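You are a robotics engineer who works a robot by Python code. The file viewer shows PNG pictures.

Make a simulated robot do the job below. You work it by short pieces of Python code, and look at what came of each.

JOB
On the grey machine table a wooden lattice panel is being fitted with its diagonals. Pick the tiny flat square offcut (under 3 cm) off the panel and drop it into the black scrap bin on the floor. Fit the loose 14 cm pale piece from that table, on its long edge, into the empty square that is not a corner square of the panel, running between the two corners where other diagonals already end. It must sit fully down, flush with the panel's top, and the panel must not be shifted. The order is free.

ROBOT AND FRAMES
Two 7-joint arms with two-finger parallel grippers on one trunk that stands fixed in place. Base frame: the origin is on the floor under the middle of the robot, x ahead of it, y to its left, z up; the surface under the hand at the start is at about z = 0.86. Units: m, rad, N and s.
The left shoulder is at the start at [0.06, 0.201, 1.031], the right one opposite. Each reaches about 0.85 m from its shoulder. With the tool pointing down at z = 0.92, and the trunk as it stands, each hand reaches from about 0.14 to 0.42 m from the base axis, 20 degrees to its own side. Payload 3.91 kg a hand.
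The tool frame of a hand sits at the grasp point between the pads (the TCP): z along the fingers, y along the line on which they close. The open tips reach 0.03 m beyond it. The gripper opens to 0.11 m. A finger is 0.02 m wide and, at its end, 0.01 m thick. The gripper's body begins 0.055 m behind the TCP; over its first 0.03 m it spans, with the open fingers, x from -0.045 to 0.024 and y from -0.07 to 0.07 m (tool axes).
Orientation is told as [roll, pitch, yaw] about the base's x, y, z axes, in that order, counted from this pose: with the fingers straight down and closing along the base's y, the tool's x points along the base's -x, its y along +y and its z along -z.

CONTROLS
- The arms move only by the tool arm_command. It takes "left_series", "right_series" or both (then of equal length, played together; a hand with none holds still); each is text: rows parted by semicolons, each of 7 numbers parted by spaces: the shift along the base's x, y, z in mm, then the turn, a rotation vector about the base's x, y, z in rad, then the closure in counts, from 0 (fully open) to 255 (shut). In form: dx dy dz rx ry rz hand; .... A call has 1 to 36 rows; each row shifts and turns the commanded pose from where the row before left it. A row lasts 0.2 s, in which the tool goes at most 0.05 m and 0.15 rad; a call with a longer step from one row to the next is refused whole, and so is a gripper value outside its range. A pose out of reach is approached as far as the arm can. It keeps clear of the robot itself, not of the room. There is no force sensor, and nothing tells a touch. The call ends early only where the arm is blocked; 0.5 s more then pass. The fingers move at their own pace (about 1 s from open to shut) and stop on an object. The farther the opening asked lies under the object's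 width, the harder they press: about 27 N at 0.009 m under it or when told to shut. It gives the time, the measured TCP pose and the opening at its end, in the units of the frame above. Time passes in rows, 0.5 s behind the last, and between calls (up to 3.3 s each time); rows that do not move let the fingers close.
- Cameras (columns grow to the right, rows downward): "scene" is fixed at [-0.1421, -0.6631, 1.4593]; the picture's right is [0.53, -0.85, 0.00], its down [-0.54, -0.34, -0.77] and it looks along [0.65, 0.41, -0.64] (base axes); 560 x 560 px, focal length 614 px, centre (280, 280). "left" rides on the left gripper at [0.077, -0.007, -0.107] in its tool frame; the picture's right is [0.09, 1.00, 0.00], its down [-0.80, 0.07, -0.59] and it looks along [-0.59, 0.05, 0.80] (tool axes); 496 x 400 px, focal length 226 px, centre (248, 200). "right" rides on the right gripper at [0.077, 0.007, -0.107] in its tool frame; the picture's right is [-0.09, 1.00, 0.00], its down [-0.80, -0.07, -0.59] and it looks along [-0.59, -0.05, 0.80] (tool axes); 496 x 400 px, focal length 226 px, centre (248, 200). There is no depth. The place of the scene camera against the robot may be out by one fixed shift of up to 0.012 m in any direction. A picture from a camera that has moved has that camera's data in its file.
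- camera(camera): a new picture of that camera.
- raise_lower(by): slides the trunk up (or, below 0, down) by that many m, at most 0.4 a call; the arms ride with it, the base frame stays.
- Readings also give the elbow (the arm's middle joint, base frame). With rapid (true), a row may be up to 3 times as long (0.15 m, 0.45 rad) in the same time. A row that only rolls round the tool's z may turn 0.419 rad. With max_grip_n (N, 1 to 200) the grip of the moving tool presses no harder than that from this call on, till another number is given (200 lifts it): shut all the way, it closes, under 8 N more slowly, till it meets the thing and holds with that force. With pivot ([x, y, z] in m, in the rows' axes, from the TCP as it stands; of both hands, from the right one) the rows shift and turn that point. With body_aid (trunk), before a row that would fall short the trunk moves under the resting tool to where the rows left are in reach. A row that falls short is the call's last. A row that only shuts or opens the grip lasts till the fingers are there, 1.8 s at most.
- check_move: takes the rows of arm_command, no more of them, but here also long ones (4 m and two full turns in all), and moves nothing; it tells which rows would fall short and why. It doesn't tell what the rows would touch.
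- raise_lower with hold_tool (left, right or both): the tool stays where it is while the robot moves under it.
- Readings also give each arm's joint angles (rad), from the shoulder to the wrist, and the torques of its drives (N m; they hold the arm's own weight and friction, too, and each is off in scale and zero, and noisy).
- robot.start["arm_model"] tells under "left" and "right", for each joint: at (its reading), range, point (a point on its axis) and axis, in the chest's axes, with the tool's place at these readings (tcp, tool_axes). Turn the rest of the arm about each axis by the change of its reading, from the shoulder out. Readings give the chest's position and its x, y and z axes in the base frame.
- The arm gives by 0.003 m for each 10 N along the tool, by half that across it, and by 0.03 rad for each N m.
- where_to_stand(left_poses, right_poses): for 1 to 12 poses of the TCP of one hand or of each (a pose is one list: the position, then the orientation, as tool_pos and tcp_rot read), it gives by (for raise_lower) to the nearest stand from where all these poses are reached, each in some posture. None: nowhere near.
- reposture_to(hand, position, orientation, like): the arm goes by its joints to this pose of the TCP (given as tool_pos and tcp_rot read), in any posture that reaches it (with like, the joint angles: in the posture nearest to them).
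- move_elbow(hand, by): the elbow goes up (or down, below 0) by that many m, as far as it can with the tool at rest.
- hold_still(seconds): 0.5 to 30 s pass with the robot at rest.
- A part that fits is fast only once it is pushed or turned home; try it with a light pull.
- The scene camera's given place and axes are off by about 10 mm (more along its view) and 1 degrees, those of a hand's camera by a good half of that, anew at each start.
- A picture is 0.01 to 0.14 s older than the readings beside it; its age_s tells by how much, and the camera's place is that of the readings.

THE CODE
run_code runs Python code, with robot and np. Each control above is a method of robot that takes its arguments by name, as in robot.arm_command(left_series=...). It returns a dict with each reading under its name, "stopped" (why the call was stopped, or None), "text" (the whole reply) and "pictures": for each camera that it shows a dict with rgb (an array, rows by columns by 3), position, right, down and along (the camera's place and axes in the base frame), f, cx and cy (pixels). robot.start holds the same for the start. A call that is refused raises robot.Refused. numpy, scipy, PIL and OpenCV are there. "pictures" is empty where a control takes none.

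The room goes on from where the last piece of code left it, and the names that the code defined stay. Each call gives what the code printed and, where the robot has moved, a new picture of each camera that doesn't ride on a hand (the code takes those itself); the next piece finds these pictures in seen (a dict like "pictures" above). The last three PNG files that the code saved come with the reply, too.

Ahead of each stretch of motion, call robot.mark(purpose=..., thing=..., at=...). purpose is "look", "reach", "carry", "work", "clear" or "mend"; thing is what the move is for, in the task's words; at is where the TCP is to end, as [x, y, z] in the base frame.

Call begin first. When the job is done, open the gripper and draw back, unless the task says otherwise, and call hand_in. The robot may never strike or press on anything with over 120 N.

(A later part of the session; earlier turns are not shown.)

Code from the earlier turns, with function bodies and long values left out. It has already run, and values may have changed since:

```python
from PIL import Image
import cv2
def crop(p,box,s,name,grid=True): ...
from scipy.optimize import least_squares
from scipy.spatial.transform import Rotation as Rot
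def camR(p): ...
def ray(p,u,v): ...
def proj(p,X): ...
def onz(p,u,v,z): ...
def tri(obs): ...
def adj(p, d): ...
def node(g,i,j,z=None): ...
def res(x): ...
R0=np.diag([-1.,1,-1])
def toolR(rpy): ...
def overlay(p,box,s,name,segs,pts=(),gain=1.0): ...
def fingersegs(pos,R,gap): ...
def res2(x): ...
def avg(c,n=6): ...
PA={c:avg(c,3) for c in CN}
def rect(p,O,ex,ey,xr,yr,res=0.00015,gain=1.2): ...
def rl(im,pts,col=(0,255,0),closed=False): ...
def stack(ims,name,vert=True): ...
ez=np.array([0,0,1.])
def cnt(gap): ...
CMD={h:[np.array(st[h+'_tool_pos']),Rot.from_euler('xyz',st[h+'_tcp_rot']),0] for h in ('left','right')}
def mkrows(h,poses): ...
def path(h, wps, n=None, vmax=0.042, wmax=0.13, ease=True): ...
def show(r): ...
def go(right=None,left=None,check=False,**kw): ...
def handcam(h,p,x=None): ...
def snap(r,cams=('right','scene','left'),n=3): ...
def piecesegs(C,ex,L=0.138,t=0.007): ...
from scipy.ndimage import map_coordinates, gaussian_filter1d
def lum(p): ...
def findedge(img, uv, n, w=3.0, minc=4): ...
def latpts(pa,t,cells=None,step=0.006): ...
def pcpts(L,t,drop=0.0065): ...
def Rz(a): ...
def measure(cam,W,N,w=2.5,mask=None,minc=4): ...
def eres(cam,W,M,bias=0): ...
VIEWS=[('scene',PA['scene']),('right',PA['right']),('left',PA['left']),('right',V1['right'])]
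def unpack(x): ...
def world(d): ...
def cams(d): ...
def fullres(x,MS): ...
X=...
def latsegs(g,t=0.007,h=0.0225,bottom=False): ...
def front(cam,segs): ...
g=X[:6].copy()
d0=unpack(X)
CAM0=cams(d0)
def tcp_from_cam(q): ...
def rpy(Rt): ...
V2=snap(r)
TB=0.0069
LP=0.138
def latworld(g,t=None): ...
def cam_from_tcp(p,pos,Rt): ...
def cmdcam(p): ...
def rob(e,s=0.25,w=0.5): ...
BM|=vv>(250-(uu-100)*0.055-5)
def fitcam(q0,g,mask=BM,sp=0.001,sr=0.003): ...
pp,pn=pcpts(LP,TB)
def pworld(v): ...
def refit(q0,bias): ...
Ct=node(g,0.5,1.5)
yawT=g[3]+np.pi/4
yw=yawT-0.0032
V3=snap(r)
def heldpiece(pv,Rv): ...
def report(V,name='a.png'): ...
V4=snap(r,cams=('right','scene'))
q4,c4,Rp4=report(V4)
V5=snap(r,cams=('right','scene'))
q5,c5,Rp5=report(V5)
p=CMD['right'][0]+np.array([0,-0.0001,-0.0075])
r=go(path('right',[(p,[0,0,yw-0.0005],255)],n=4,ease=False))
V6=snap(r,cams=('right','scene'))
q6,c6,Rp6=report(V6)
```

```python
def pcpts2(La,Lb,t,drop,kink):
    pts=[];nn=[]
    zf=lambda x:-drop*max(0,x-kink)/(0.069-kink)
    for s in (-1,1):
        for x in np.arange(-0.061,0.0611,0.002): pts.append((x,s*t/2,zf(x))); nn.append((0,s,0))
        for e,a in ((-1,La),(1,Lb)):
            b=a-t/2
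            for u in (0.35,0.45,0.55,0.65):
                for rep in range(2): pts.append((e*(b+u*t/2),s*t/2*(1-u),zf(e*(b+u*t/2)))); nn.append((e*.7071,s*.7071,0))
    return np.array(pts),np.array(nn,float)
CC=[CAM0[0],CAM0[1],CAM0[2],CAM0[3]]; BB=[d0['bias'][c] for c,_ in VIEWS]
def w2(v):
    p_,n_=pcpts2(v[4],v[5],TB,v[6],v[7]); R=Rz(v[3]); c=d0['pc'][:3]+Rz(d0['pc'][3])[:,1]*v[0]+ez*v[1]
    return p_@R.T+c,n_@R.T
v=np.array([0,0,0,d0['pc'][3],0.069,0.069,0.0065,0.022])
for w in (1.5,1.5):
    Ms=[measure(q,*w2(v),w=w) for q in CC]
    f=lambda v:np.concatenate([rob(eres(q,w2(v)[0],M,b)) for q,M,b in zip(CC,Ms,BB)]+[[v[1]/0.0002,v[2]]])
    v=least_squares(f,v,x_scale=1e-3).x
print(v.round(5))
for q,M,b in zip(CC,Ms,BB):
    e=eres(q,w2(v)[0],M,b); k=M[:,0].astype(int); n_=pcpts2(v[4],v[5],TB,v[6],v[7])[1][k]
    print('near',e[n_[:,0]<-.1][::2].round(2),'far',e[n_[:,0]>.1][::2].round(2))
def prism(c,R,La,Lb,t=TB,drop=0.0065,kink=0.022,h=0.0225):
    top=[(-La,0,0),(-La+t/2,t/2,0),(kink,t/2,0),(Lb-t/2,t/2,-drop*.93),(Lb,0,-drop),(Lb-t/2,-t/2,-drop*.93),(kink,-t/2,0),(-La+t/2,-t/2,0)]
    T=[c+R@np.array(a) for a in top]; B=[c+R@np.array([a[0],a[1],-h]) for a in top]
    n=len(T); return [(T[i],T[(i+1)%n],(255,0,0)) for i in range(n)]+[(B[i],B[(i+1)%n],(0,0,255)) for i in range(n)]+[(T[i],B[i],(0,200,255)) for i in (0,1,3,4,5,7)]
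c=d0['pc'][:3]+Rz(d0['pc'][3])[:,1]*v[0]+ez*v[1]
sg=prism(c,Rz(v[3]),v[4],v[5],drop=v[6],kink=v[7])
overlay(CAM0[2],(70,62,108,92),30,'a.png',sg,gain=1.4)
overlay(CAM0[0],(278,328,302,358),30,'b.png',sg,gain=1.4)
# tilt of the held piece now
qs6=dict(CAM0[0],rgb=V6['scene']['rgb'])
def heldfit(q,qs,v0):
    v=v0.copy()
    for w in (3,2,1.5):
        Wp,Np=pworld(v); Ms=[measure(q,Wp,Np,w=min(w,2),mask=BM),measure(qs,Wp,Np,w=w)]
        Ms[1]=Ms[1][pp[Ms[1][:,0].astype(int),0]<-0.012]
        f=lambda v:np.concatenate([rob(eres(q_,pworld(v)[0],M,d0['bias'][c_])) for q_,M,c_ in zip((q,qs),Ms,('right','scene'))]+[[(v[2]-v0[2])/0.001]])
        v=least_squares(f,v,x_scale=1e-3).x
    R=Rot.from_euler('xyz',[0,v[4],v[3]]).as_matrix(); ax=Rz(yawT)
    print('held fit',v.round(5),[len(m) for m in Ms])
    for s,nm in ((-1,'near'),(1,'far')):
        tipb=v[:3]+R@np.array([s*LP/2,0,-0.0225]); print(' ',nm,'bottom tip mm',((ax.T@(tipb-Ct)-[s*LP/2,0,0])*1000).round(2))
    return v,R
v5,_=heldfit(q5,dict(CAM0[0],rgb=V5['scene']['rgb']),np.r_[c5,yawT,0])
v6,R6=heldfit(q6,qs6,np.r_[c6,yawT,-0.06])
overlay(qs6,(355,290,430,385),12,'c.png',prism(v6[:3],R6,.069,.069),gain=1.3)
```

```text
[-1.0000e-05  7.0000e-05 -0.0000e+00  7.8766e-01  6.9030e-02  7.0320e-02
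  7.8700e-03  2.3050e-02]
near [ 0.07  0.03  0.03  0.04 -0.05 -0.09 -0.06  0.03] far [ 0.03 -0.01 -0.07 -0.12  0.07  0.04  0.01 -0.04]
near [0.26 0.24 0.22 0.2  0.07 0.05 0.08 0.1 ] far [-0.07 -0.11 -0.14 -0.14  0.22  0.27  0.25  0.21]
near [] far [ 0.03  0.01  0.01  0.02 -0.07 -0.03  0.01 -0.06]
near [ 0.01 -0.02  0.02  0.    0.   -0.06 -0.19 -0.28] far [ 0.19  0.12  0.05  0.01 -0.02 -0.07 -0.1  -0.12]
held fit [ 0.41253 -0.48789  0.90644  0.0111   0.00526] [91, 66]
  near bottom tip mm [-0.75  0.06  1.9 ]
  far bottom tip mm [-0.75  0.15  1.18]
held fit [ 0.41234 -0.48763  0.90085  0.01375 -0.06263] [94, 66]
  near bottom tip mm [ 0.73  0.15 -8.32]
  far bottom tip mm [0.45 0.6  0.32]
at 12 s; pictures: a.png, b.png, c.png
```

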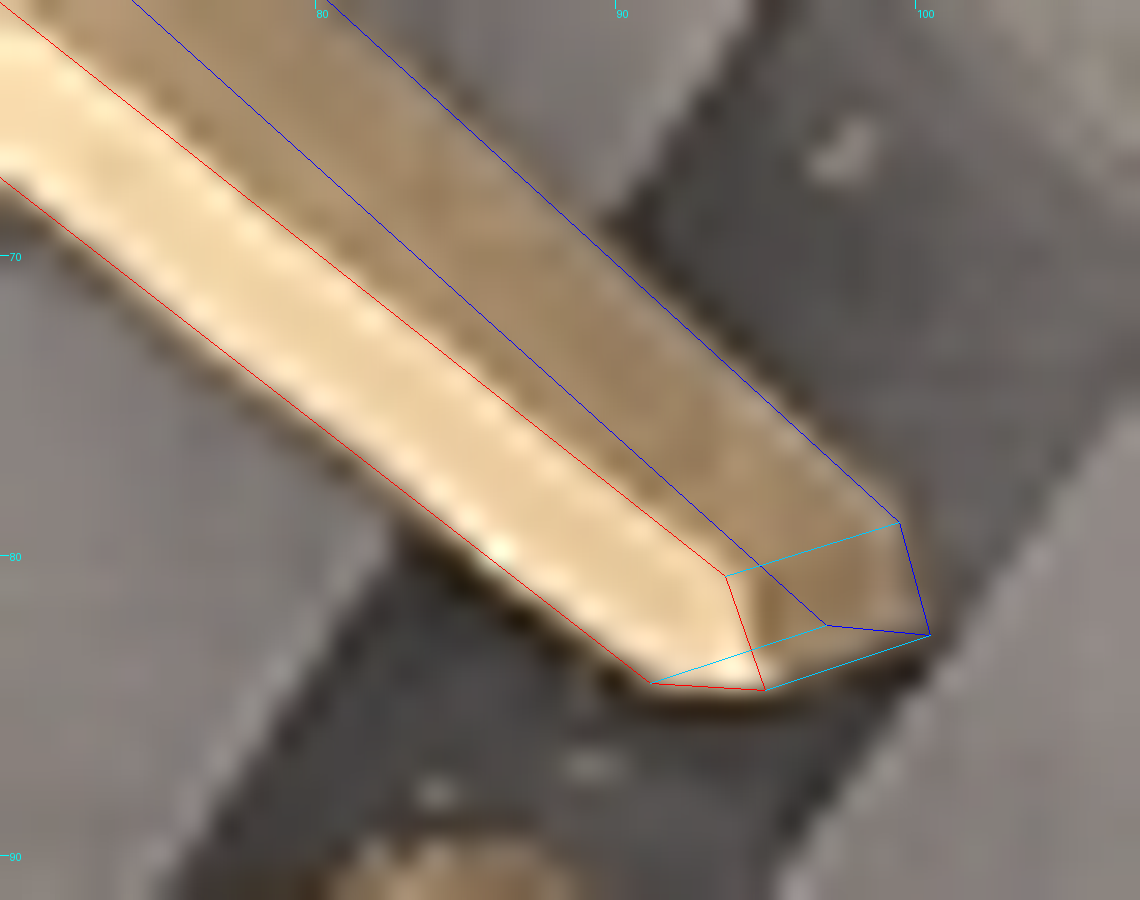

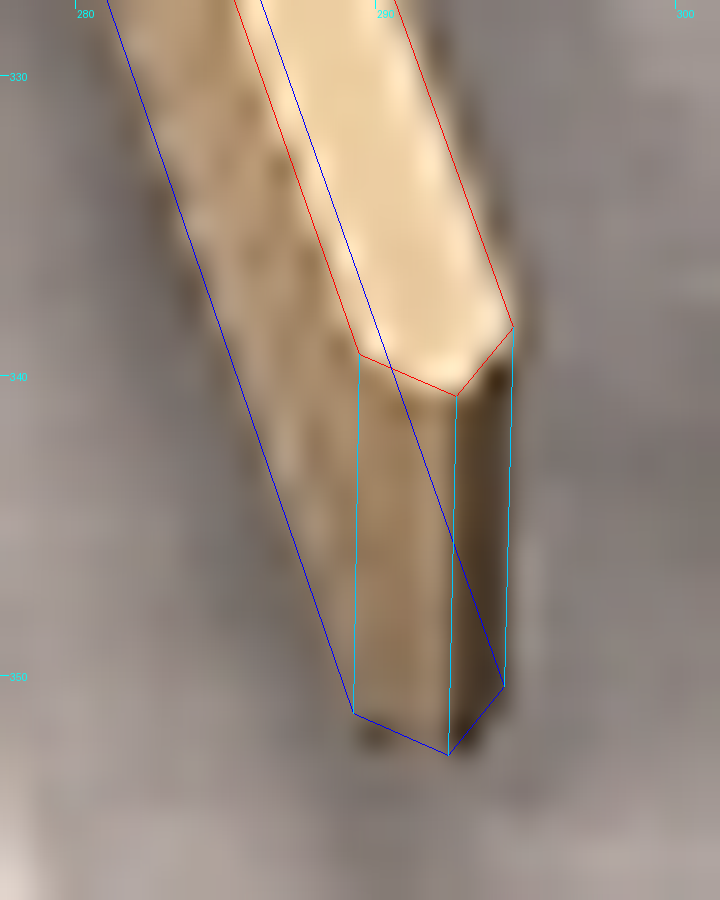

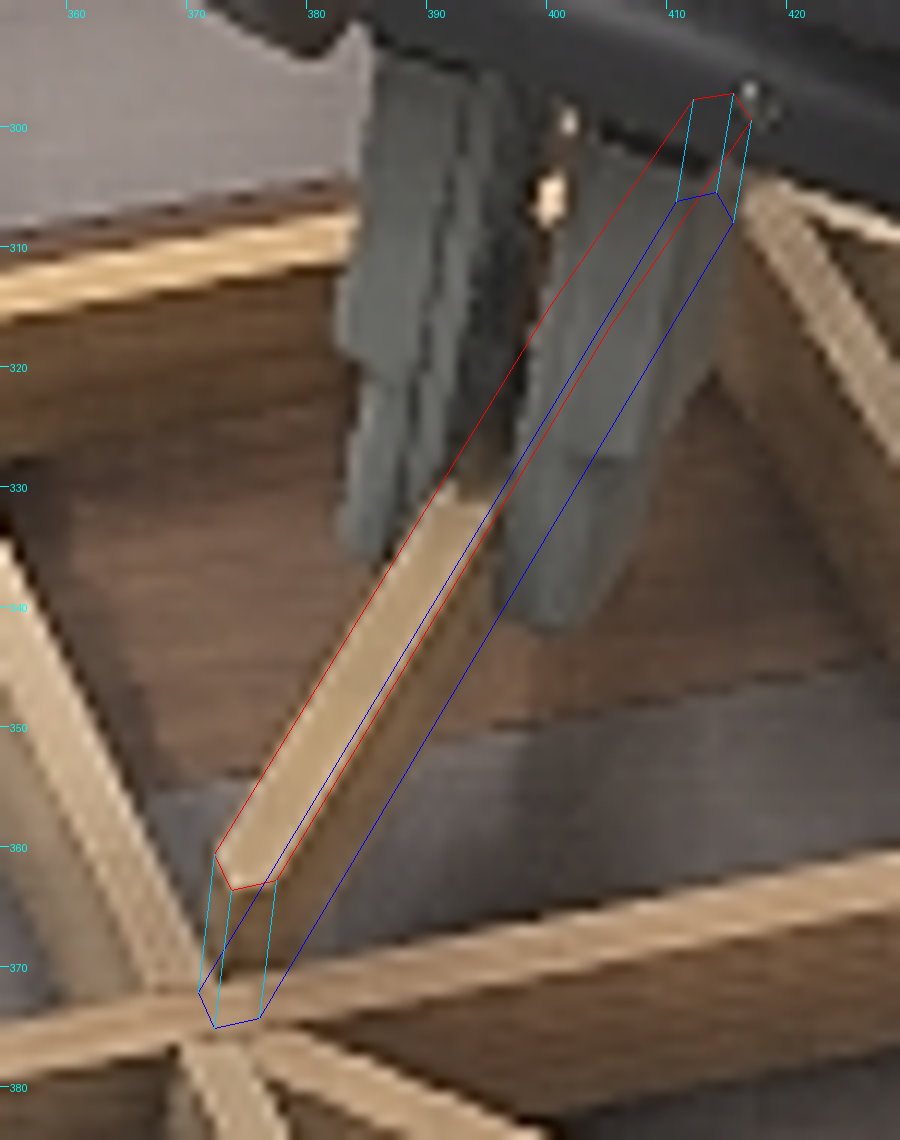

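```python
pp,pn=pcpts2(0.06903,0.07032,TB,0.00787,0.023); LA,LB=0.06903,0.07032
def heldfit(q,qs,v0,zs=0.001):
    v=v0.copy()
    for w in (3,2,1.5):
        Wp,Np=pworld(v); Ms=[measure(q,Wp,Np,w=min(w,2),mask=BM),measure(qs,Wp,Np,w=w)]
        Ms[1]=Ms[1][pp[Ms[1][:,0].astype(int),0]<-0.012]
        f=lambda v:np.concatenate([rob(eres(q_,pworld(v)[0],M,d0['bias'][c_])) for q_,M,c_ in zip((q,qs),Ms,('right','scene'))]+[[(v[2]-v0[2])/zs]])
        v=least_squares(f,v,x_scale=1e-3).x
    R=Rot.from_euler('xyz',[0,v[4],v[3]]).as_matrix(); ax=Rz(yawT)
    print('held fit',v.round(5),[len(m) for m in Ms],'corners at +-70.08')
    for a,nm in ((-LA,'near'),(LB,'far')):
        tipb=v[:3]+R@np.array([a,0,-0.0225]); print(' ',nm,'bottom tip mm',((ax.T@(tipb-Ct))*1000).round(2))
    return v,R
def panelshift(rgb):
    q=dict(CAM0[0],rgb=rgb); gg=np.array(X[:6]); W,N=latworld(gg); M=measure(q,W,N,w=2.0)
    c0=node(gg,1.5,2)
    f=lambda v:rob(eres(q,(W-c0)@Rz(v[2]).T+c0+[v[0],v[1],0],M,d0['bias']['scene']))
    v=least_squares(f,np.zeros(3),x_scale=1e-3).x; print('panel shift mm',(v[:2]*1000).round(2),'turn mrad',round(v[2]*1000,2),len(M)); return v
panelshift(PA['scene']['rgb']); panelshift(V6['scene']['rgb'])
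v6,R6=heldfit(q6,qs6,v6)
robot.mark(purpose='mend',thing='pale piece whose far end rests on the corner',at=[0.4118,-0.488,0.914])
p=CMD['right'][0]+np.array([-0.0014,-0.0004,0.0003])
r=go(path('right',[(p,[0,0,yw-0.0035],255)],n=3,ease=False))
def look(v0,name='a.png'):
    V=snap(None,cams=('right','scene'))
    m=BM.copy().astype(np.uint8)
    cv2.fillPoly(m,[np.array([(232,45),(260,45),(266,150),(292,170),(306,245),(204,250),(218,180),(238,150)])],1)
    q=fitcam(cmdcam(V['right']),g,mask=m>0,sp=0.002,sr=0.005); pv,Rv=tcp_from_cam(q); print('vision tcp',pv.round(4),rpy(Rv).round(4))
    qs=dict(CAM0[0],rgb=V['scene']['rgb']); panelshift(V['scene']['rgb'])
    c,_=heldpiece(pv,Rv); v0=np.r_[c+[-0.0005,0,0],yawT,v0]
    v,R=heldfit(q,qs,v0)
    sg=prism(v[:3],R,LA,LB,drop=0.00787)
    overlay(q,(180,20,340,250),5,'a.png',front(q,latsegs(g,d0['t']))+sg[:8],gain=1.3)
    overlay(q,(225,35,270,85),16,'b.png',[],gain=1.3)
    overlay(qs,(355,290,430,385),11,'c.png',sg[:8],gain=1.3)
    return V,q,v,R
V7,q7,v7,R7=look(-0.06)
```

```text
panel shift mm [-0.01  0.01] turn mrad 0.02 1144
panel shift mm [0.32 0.04] turn mrad -0.67 978
held fit [ 0.41235 -0.48763  0.90111  0.0138  -0.06696] [96, 66] corners at +-70.08
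  near bottom tip mm [-68.17   0.14  -8.36]
  far bottom tip mm [70.86  0.6   0.97]
right pos [0.4127, -0.4884, 0.9142] rot [0.005, -0.003, 0.013] gap 0.0061 | cmd [ 0.4129 -0.4899  0.9124] [0.     0.     0.0038]
  q [0.646, 0.422, 0.065, 1.566, -0.375, 0.984, -0.421] tau [-2.64, -12.97, 1.51, -4.38, -0.2, 0.21, 0.05]
  t 12.5 stopped None chest [0.002, -0.0005, 1.0306]
cam fit n 342 med 0.108 dv [ 0.0009  0.0005 -0.002   0.004  -0.0053  0.0041]
vision tcp [ 0.4127 -0.4883  0.9146] [ 0.0015 -0.0042  0.0102]
panel shift mm [ 0.27 -0.  ] turn mrad -0.76 980
held fit [ 0.41188 -0.48822  0.90049  0.01605 -0.07675] [92, 66] corners at +-70.08
  near bottom tip mm [-68.38  -0.59  -9.64]
  far bottom tip mm [70.56  0.18  1.04]
at 13 s; pictures: scene, a.png, b.png, c.png
```

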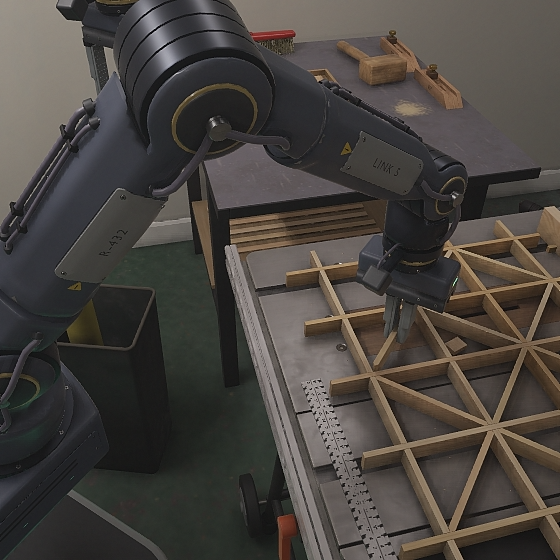

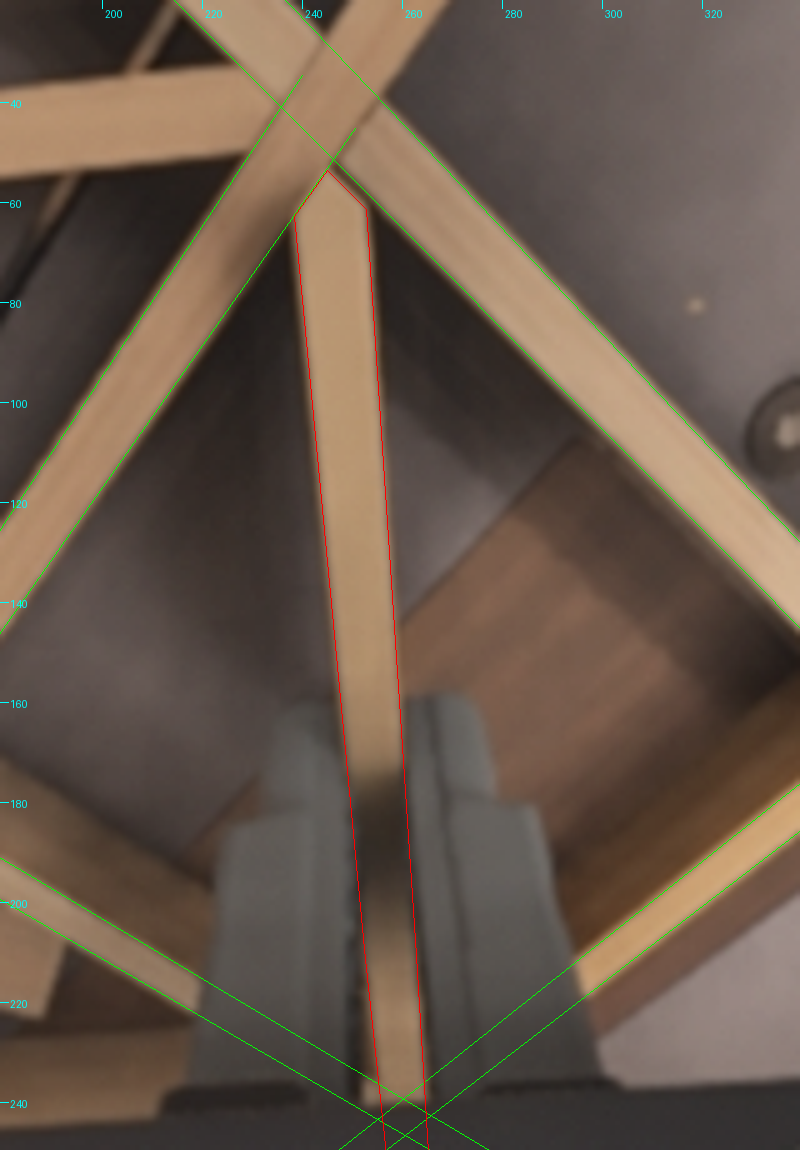

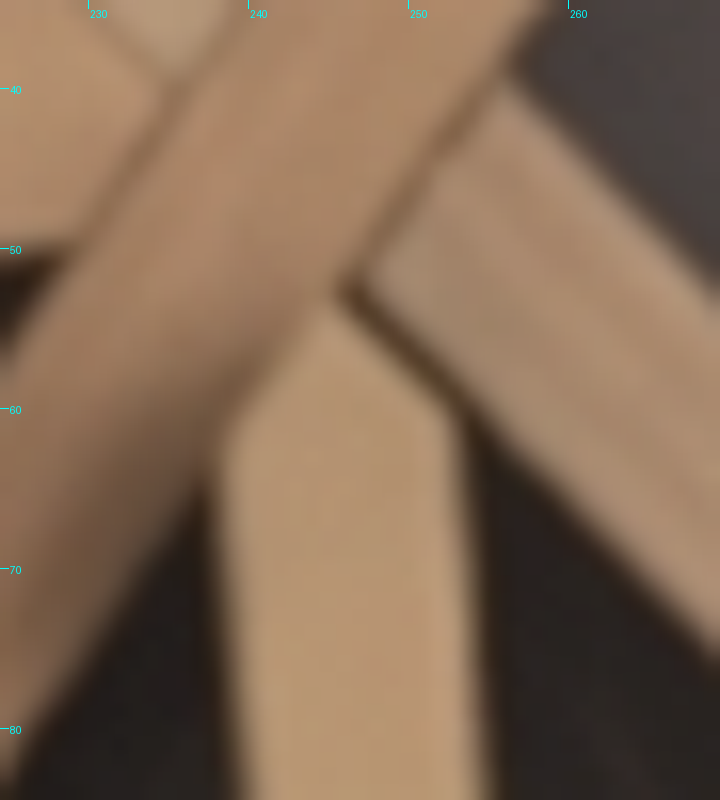

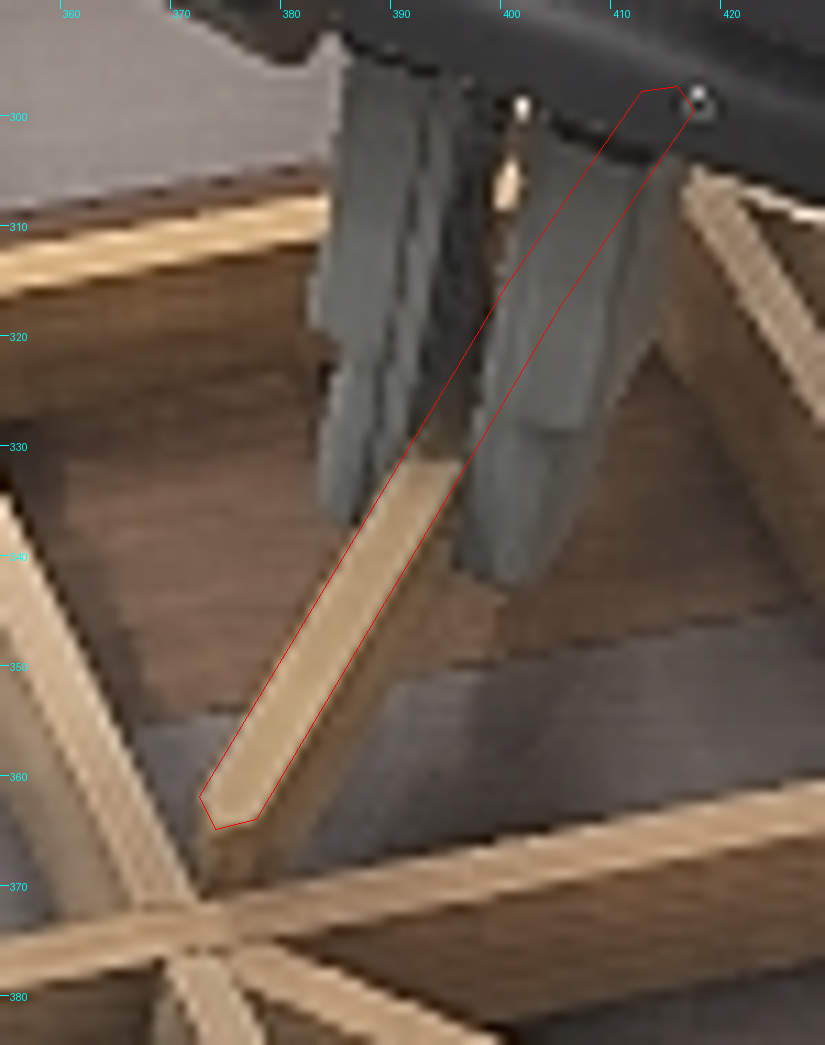

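```python
def heldfit(q,qs,v0,zs=0.001,farz=None):
    v=v0.copy()
    Rof=lambda v:Rot.from_euler('xyz',[0,v[4],v[3]]).as_matrix()
    for w in (3,2,1.5):
        Wp,Np=pworld(v); Ms=[measure(q,Wp,Np,w=min(w,2),mask=BM),measure(qs,Wp,Np,w=w)]
        Ms[1]=Ms[1][pp[Ms[1][:,0].astype(int),0]<-0.012]
        ex_=(lambda v:[]) if farz is None else (lambda v:[((v[:3]+Rof(v)@np.array([LB,0,-0.0225]))[2]-g[2]-farz)/0.00005])
        f=lambda v:np.concatenate([rob(eres(q_,pworld(v)[0],M,d0['bias'][c_])) for q_,M,c_ in zip((q,qs),Ms,('right','scene'))]+[[(v[2]-v0[2])/zs],ex_(v)])
        v=least_squares(f,v,x_scale=1e-3).x
    R=Rof(v); ax=Rz(yawT)
    print('held fit',v.round(5),[len(m) for m in Ms],'corners at +-70.08')
    for a,nm in ((-LA,'near'),(LB,'far')):
        tipb=v[:3]+R@np.array([a,0,-0.0225]); print(' ',nm,'bottom tip mm',((ax.T@(tipb-Ct))*1000).round(2))
    return v,R
v7,R7=heldfit(q7,dict(CAM0[0],rgb=V7['scene']['rgb']),v7,farz=0)
pv,Rv=tcp_from_cam(q7)
PT2=Rv.T@(v7[:3]-pv); RT2=Rv.T@R7; print(PT2,Rot.from_matrix(R0@RT2).as_rotvec())
OFFP=np.array([-0.001,0.0012,0.0015]); OFFR=np.array([0.0008,0.002,0.0012])
def tool_for(near,pitch,dyaw=0):
    # near: bottom near tip (along, across, up) in m, in the square's axes
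    Rp=Rot.from_euler('xyz',[0,pitch,yawT+dyaw]).as_matrix()
    c=Ct+Rz(yawT)@np.array(near)-Rp@np.array([-LA,0,-0.0225])
    Rt=Rp@RT2.T; return c-Rt@PT2,rpy(Rt)
pd,ed=tool_for([-0.0699,0,-0.003],-0.029); print(pd,ed)
pc_,ec_=pd-OFFP,ed-OFFR; ec_[0]=0; print(pc_,ec_,CMD['right'][0])
r=go(path('right',[(pc_,ec_,255)],n=4))
V8,q8,v8,R8=look(-0.03)
```

```text
held fit [ 0.41191 -0.48821  0.90004  0.01615 -0.0684 ] [91, 66] corners at +-70.08
  near bottom tip mm [-68.59  -0.59  -9.52]
  far bottom tip mm [70.43  0.2   0.  ]
[0.00081417 0.0001073  0.01453765] [-0.00125475 -0.06419528  0.0059507 ]
[ 0.4129357  -0.4881246   0.91839255] [0.00123686 0.03519913 0.0045753 ]
[ 0.4139357  -0.4893246   0.91689255] [0.         0.03319913 0.0033753 ] [ 0.41294122 -0.48993912  0.9123828 ]
right pos [0.4131, -0.4874, 0.9174] rot [-0.001, 0.029, 0.003] gap 0.0061 | cmd [ 0.4139 -0.4893  0.9169] [0.     0.0332 0.0034]
  q [0.623, 0.431, 0.054, 1.545, -0.393, 1.028, -0.394] tau [-3.74, -14.23, 2.23, -4.86, 0.08, 0.18, -0.02]
  t 13.6 stopped None chest [0.0021, -0.0007, 1.0306]
cam fit n 338 med 0.088 dv [ 0.0024 -0.0004 -0.0013  0.0029  0.0034  0.0028]
vision tcp [ 0.4133 -0.4873  0.9179] [-0.0046  0.0307  0.0036]
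panel shift mm [ 0.02 -0.04] turn mrad -0.46 980
held fit [ 0.41222 -0.48731  0.90346  0.00989 -0.05253] [89, 64] corners at +-70.08
  near bottom tip mm [-68.68   0.73  -5.03]
  far bottom tip mm [70.47  0.64  2.28]
at 14 s; pictures: scene, a.png, b.png, c.png
```

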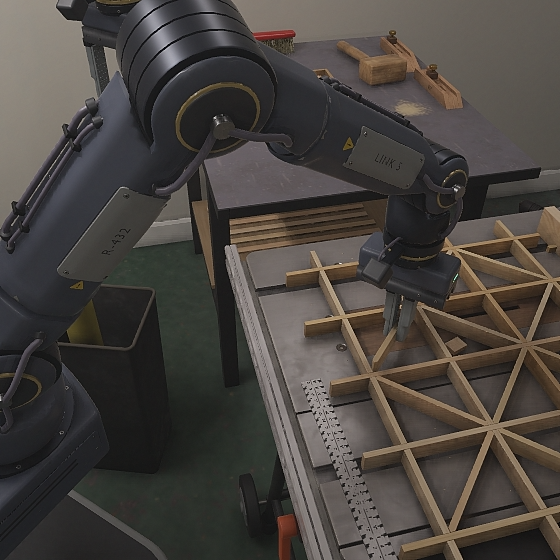

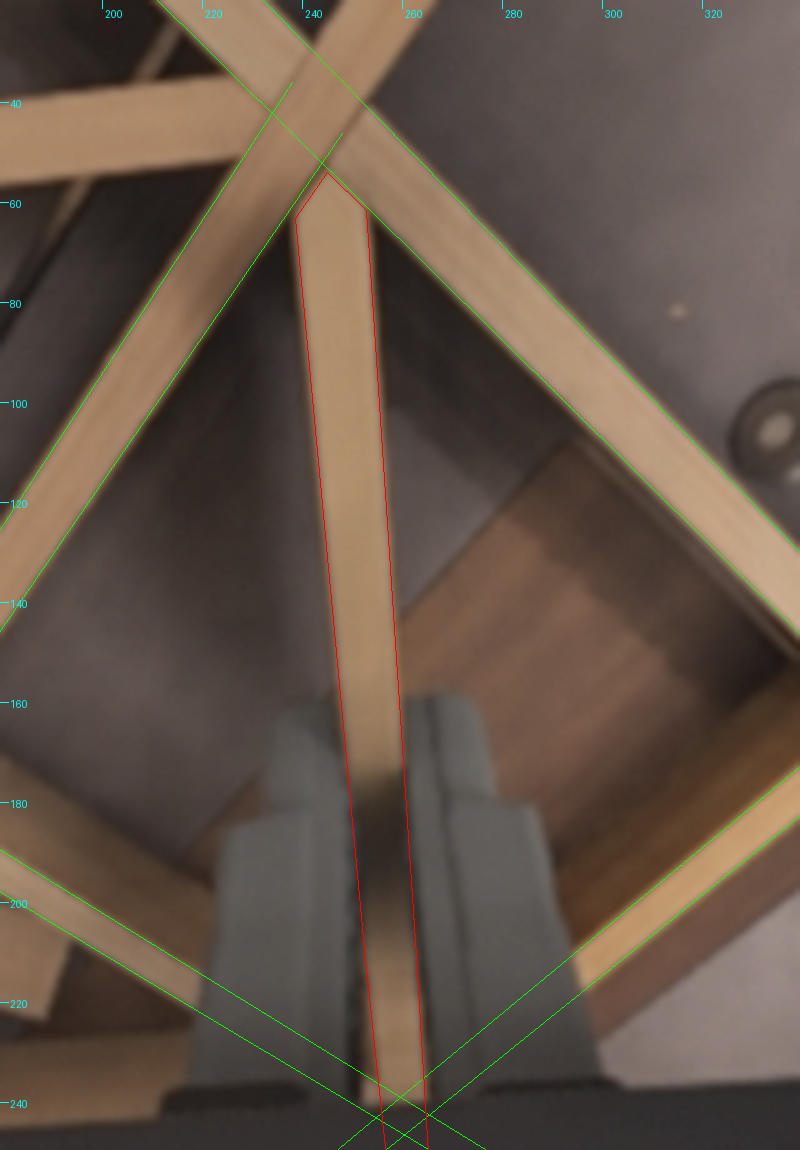

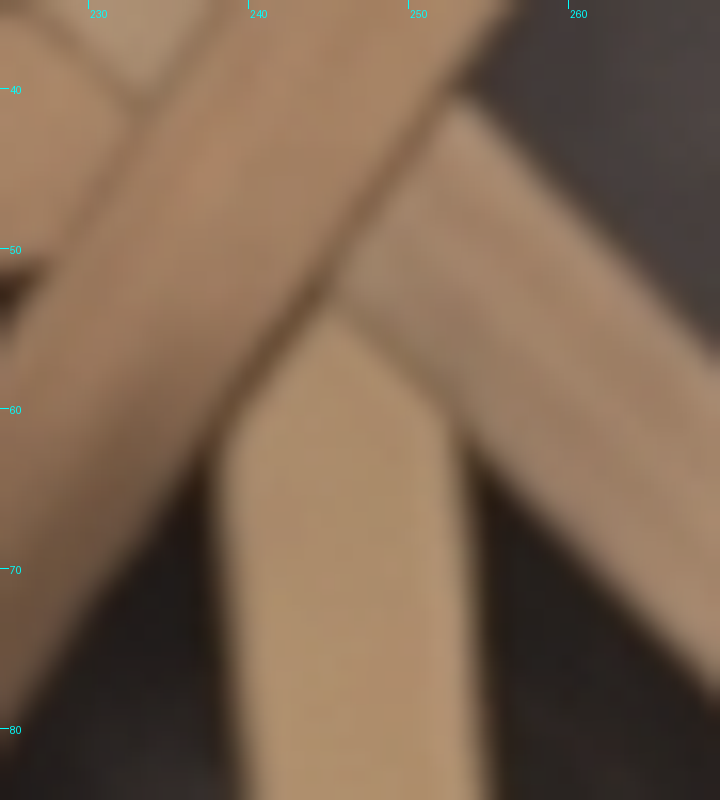

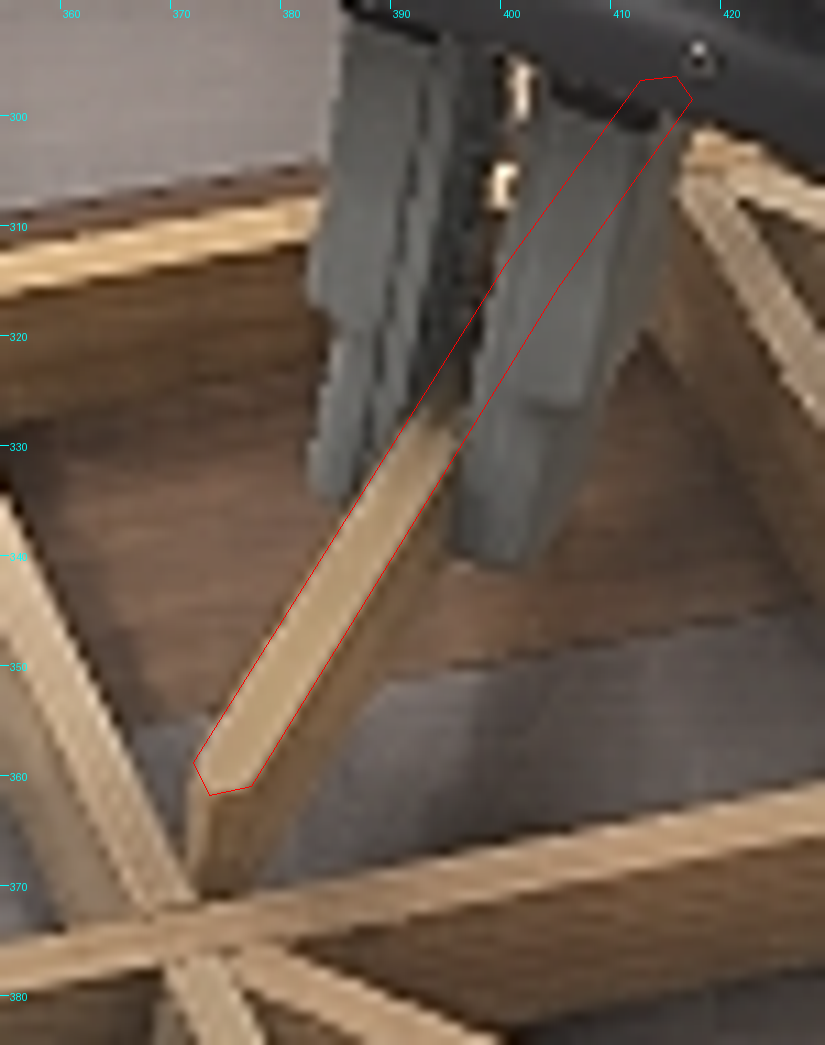

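```python
def edges_rows(p,rows):
    img=lum(p); out=[]
    for v_ in rows:
        uc=245.3+(v_-56)*0.0785; hw=7.6-(v_-56)*0.0175
        a=findedge(img,np.array([uc-hw,v_]),np.array([-1.,0]),2.0,2); b=findedge(img,np.array([uc+hw,v_]),np.array([1.,0]),2.0,2)
        out.append((np.nan if a is None else uc-hw-a[0],np.nan if b is None else uc+hw+b[0]))
    return np.array(out)
rows=[72,90,110,130,150,165,205,215,225,232]
ref=edges_rows(V2['right'],rows); print('ref centre',ref.mean(1).round(2),'width',np.diff(ref,axis=1).ravel().round(2))
for nm,V in (('V3',V3),('V5',V5),('V6',V6),('V7',V7),('V8',V8)):
    e=edges_rows(V['right'],rows); print(nm,'dc',(e-ref).mean(1).round(2),'\n   dw',np.diff(e-ref,axis=1).ravel().round(2))
ims=[]
for V in (V2,V5,V6,V7,V8):
    im=Image.fromarray(np.clip(V['right']['rgb']*1.4,0,255).astype(np.uint8)).crop((238,150,278,250)); ims.append(im.resize((280,700),Image.BICUBIC))
stack(ims,'a.png',False)
ims=[]
for V in (V5,V6,V7,V8):
    im=Image.fromarray(np.clip(V['right']['rgb']*1.3,0,255).astype(np.uint8)).crop((230,40,262,75)); ims.append(im.resize((352,385),Image.BICUBIC))
stack(ims,'b.png',False)
```

```text
ref centre [246.94 248.23 249.69 251.26 252.87 254.12 256.89 257.78 258.83 259.39] width [15.2  14.71 13.97 13.16 12.67 11.44 10.11 10.33 10.23  9.78]
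V3 dc [-0.25  0.02  0.09  0.03  0.05 -0.15  0.24 -0.   -0.17   nan] 
   dw [ 0.4  -0.05 -0.26 -0.35 -0.89  0.01 -0.63 -0.07  0.14   nan]
V5 dc [-0.36 -0.07  0.04  0.01 -0.04 -0.15  0.23  0.01  0.01   nan] 
   dw [ 0.39  0.02 -0.25 -0.32 -0.8  -0.   -0.7  -0.07 -0.19   nan]
V6 dc [-0.36 -0.3  -0.14 -0.08 -0.15 -0.21  0.33  0.07 -0.13  0.09] 
   dw [-0.1  -0.27 -0.24 -0.23 -0.68  0.05 -0.74 -0.06  0.18  0.12]
V7 dc [-0.61 -0.48 -0.32 -0.16 -0.22 -0.27  0.25  0.09 -0.02  0.22] 
   dw [ 0.07 -0.22 -0.37 -0.21 -0.6   0.2  -0.84 -0.24 -0.17  0.03]
V8 dc [-0.55 -0.37 -0.2  -0.12 -0.16 -0.26  0.27  0.08 -0.25  0.21] 
   dw [ 0.07 -0.37 -0.38 -0.27 -0.64  0.08 -0.92 -0.27  0.29 -0.01]
at 14 s; pictures: a.png, b.png
```

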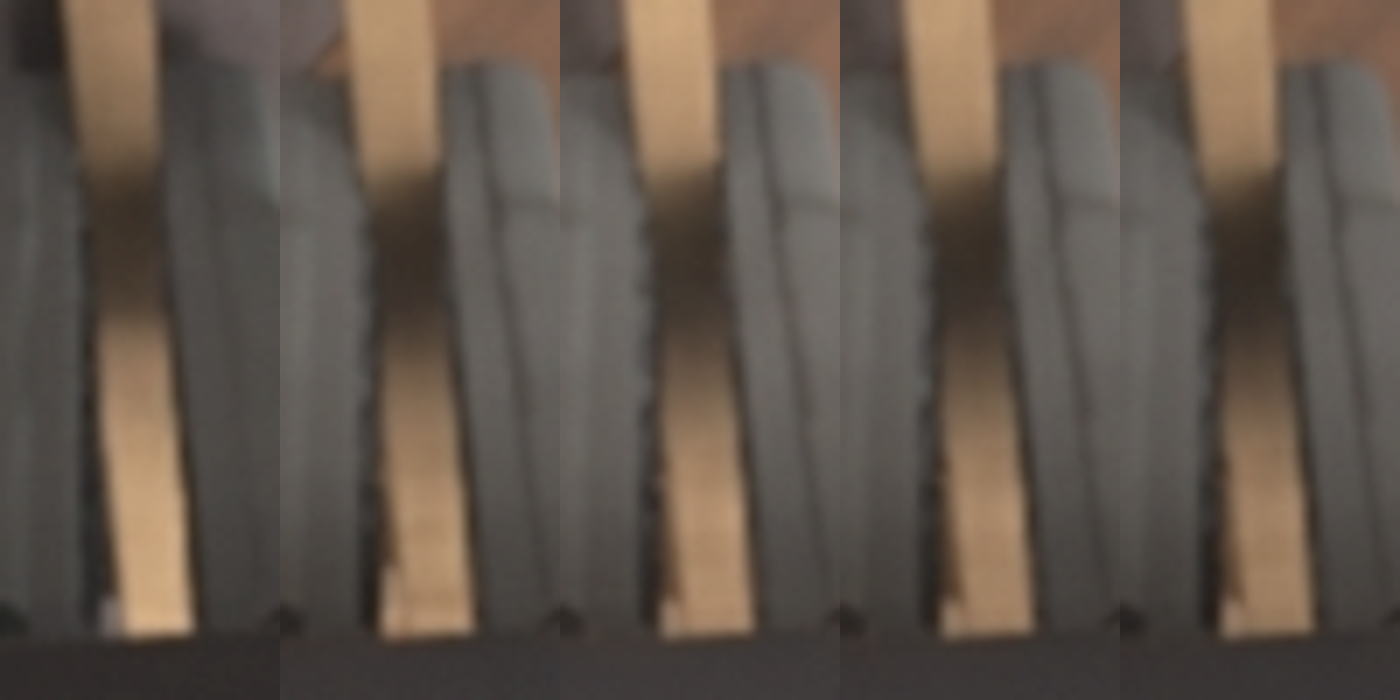

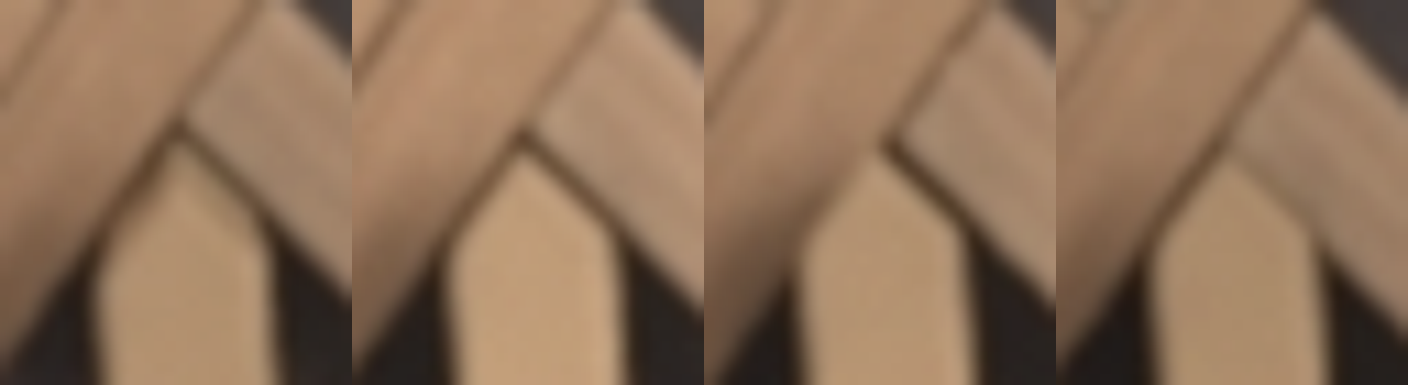

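```python
def gaps(p,tip=(245,53.5)):
    img=lum(p); out=[]
    for d_,n_ in (((-0.59,0.81),(-0.81,-0.59)),((0.71,0.70),(0.70,-0.71))):
        d_=np.array(d_);n_=np.array(n_); ts=np.arange(-5,6.01,0.25); pr=0
        ss=np.arange(3.0,6.6,0.5)
        for s in ss:
            pts=np.array(tip)+d_*s+ts[:,None]*n_; pr=pr+map_coordinates(img,[pts[:,1],pts[:,0]],order=1)/len(ss)
        o_=[]
        for gam in (1,2.2):
            y=pr**gam; a=y[(ts>-3.6)&(ts<-2.6)].mean(); b=y[(ts>3.9)&(ts<5.1)].mean(); m=(ts>-2.7)&(ts<4)
            base=np.interp(ts,[-0.5,1.8],[a,b]); o_.append(((base-y)/(base-28**gam))[m].sum()*0.25)
        out.append(np.round(o_,2))
    return out
for nm,V in (('V6',V6),('V7',V7),('V8',V8)): print(nm,'gap px left,right (srgb,lin)',gaps(V['right']))
def tips(q,PT_,RT_):
    pv,Rv=tcp_from_cam(q); c=pv+Rv@PT_; R=Rv@RT_
    for a,nm in ((-LA,'near'),(LB,'far')):
        print(' ',nm,((Rz(yawT).T@(c+R@np.array([a,0,-0.0225])-Ct))*1000).round(2))
    print('  pitch',Rot.from_matrix(R).as_euler('xyz').round(4))
for q in (q6,q7,q8): tips(q,PT2,RT2)
```

```text
V6 gap px left,right (srgb,lin) [array([0.98, 1.54]), array([1.03, 1.56])]
V7 gap px left,right (srgb,lin) [array([0.58, 0.96]), array([1.48, 2.11])]
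V8 gap px left,right (srgb,lin) [array([1.01, 1.54]), array([0.32, 0.54])]
  near [-6.822e+01  2.000e-02 -9.240e+00]
  far [70.81  0.65  0.14]
  pitch [-0.0012 -0.0673  0.0149]
  near [-68.59  -0.59  -9.52]
  far [70.43  0.2   0.  ]
  pitch [ 0.     -0.0684  0.0161]
  near [-69.33   0.61  -3.81]
  far [69.95  0.53  0.85]
  pitch [-0.0058 -0.0335  0.0099]
at 14 s; pictures: none, as the robot has not moved
```

```python
p=CMD['right'][0]+np.array([-0.0008,-0.0006,0.0]); e=CMD['right'][1].as_euler('xyz')
r=go(path('right',[(p,e,255)],n=2,ease=False))
V9,q9,v9,R9=look(-0.035)
tips(q9,PT2,RT2); print(gaps(V9['right']))
```

```text
right pos [0.4129, -0.4876, 0.9175] rot [-0.001, 0.029, 0.003] gap 0.0061 | cmd [ 0.4131 -0.4899  0.9169] [0.     0.0332 0.0034]
  q [0.623, 0.431, 0.054, 1.545, -0.393, 1.028, -0.394] tau [-3.67, -14.13, 2.6, -4.84, 0.03, 0.12, 0.0]
  t 14.0 stopped None chest [0.0021, -0.0008, 1.0306]
cam fit n 346 med 0.09 dv [ 0.0028  0.0001 -0.001   0.003   0.0033  0.0021]
vision tcp [ 0.4132 -0.4875  0.918 ] [-0.0041  0.0305  0.003 ]
panel shift mm [ 0.02 -0.06] turn mrad -0.46 981
held fit [ 0.41214 -0.48752  0.90354  0.00871 -0.05231] [95, 66] corners at +-70.08
  near bottom tip mm [-68.78   0.6   -4.94]
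  far bottom tip mm [70.38  0.35  2.35]
  near [-69.49   0.46  -3.72]
  far [69.79  0.3   0.96]
  pitch [-0.0054 -0.0336  0.0093]
[array([0.73, 1.19]), array([0.3 , 0.51])]
at 14 s; pictures: scene, a.png, b.png, c.png
```

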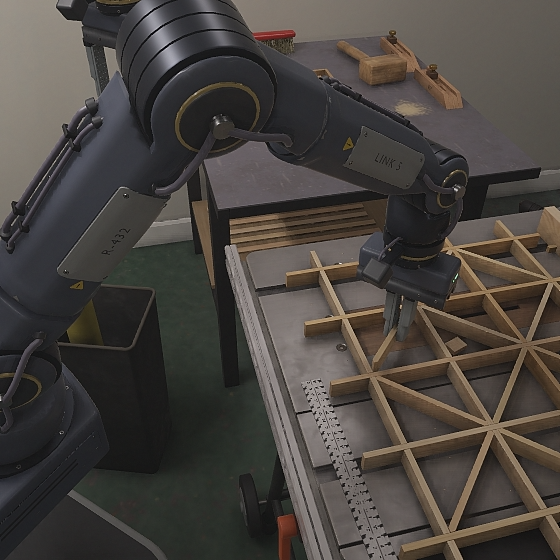

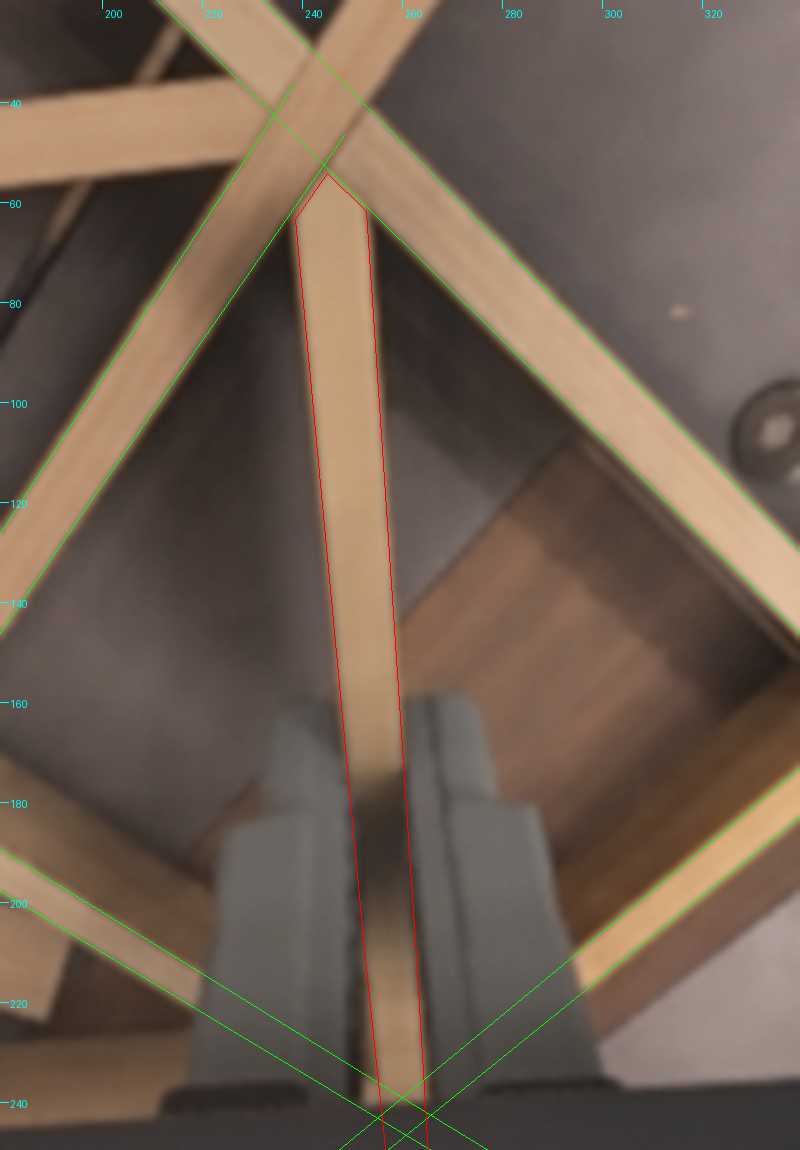

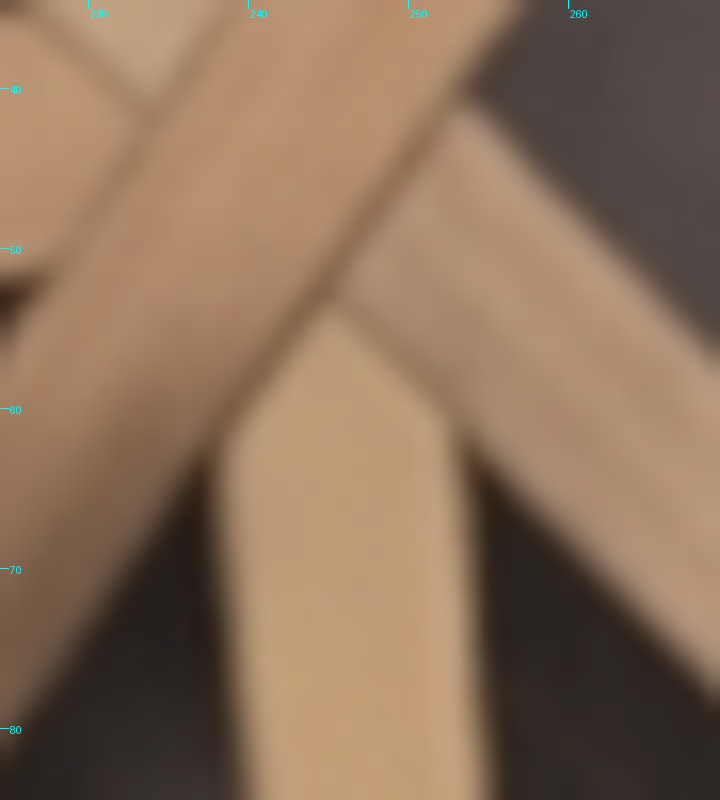

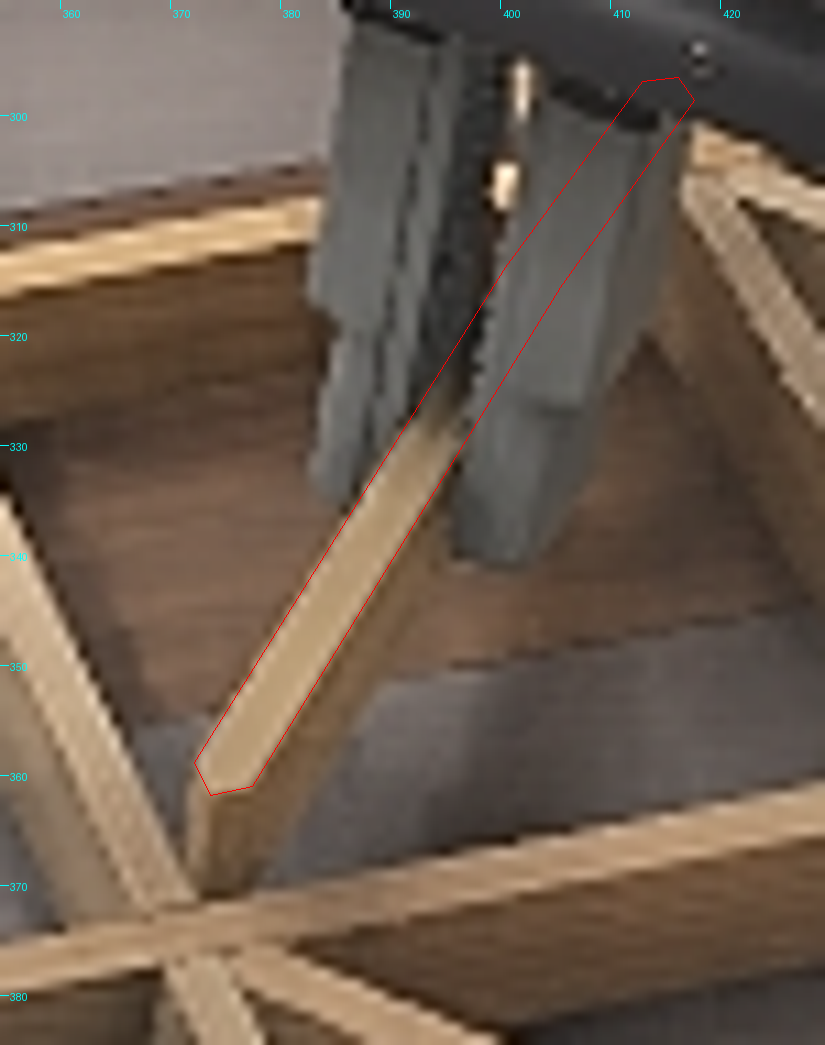

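```python
def pivot_pose(p,e,piv,da):
    Rr_=Rot.from_rotvec(Rz(yawT)[:,1]*da); return piv+Rr_.apply(p-piv),(Rr_*Rot.from_euler('xyz',e)).as_euler('xyz')
p=CMD['right'][0].copy(); e=CMD['right'][1].as_euler('xyz')
far=p+np.array([0.069,0.0007,-0.0345]); 
ps_=[]
for k in range(2):
    p,e=pivot_pose(p,e,far,0.005); ps_.append((p,Rot.from_euler('xyz',e),255))
near=p+np.array([-0.070,-0.0007,-0.036])
for k in range(4):
    p,e=pivot_pose(p,e,near,0.0065); ps_.append((p,Rot.from_euler('xyz',e),255))
for a in ps_: print(a[0].round(4),a[1].as_euler('xyz').round(4))
r=go(ps_)
V10,q10,v10,R10=look(-0.005)
tips(q10,PT2,RT2); print(gaps(V10['right']))
```

```text
[ 0.4133 -0.4899  0.9172] [-0.      0.0382  0.0034]
[ 0.4135 -0.4899  0.9176] [-0.0001  0.0432  0.0034]
[ 0.4137 -0.4899  0.9171] [-0.0001  0.0497  0.0034]
[ 0.4139 -0.4899  0.9167] [-0.0002  0.0562  0.0034]
[ 0.4142 -0.4899  0.9162] [-0.0002  0.0627  0.0034]
[ 0.4144 -0.4899  0.9157] [-0.0003  0.0692  0.0034]
right pos [0.4128, -0.4881, 0.917] rot [0.002, 0.066, 0.005] gap 0.0061 | cmd [ 0.4144 -0.4899  0.9157] [-0.0003  0.0692  0.0034]
  q [0.613, 0.452, 0.049, 1.515, -0.401, 1.072, -0.389] tau [-4.27, -14.43, 2.37, -4.51, -0.01, 0.1, 0.05]
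  t 15.5 stopped None chest [0.0021, -0.0008, 1.0306]
cam fit n 343 med 0.12 dv [ 0.0017 -0.0001 -0.0015  0.0021 -0.0005  0.0005]
vision tcp [ 0.4139 -0.4881  0.9171] [-0.0003  0.0671  0.0041]
panel shift mm [-0.16 -0.22] turn mrad -0.15 970
held fit [ 0.41239 -0.48798  0.90178  0.00944 -0.01481] [92, 66] corners at +-70.08
  near bottom tip mm [-69.46   0.09  -4.15]
  far bottom tip mm [ 6.988e+01 -5.000e-02 -2.080e+00]
  near [-7.011e+01  2.000e-02 -2.060e+00]
  far [ 6.924e+01 -3.000e-02 -2.460e+00]
  pitch [-0.0013  0.0029  0.0101]
[array([0.41, 0.7 ]), array([0.33, 0.56])]
at 16 s; pictures: scene, a.png, b.png, c.png
```

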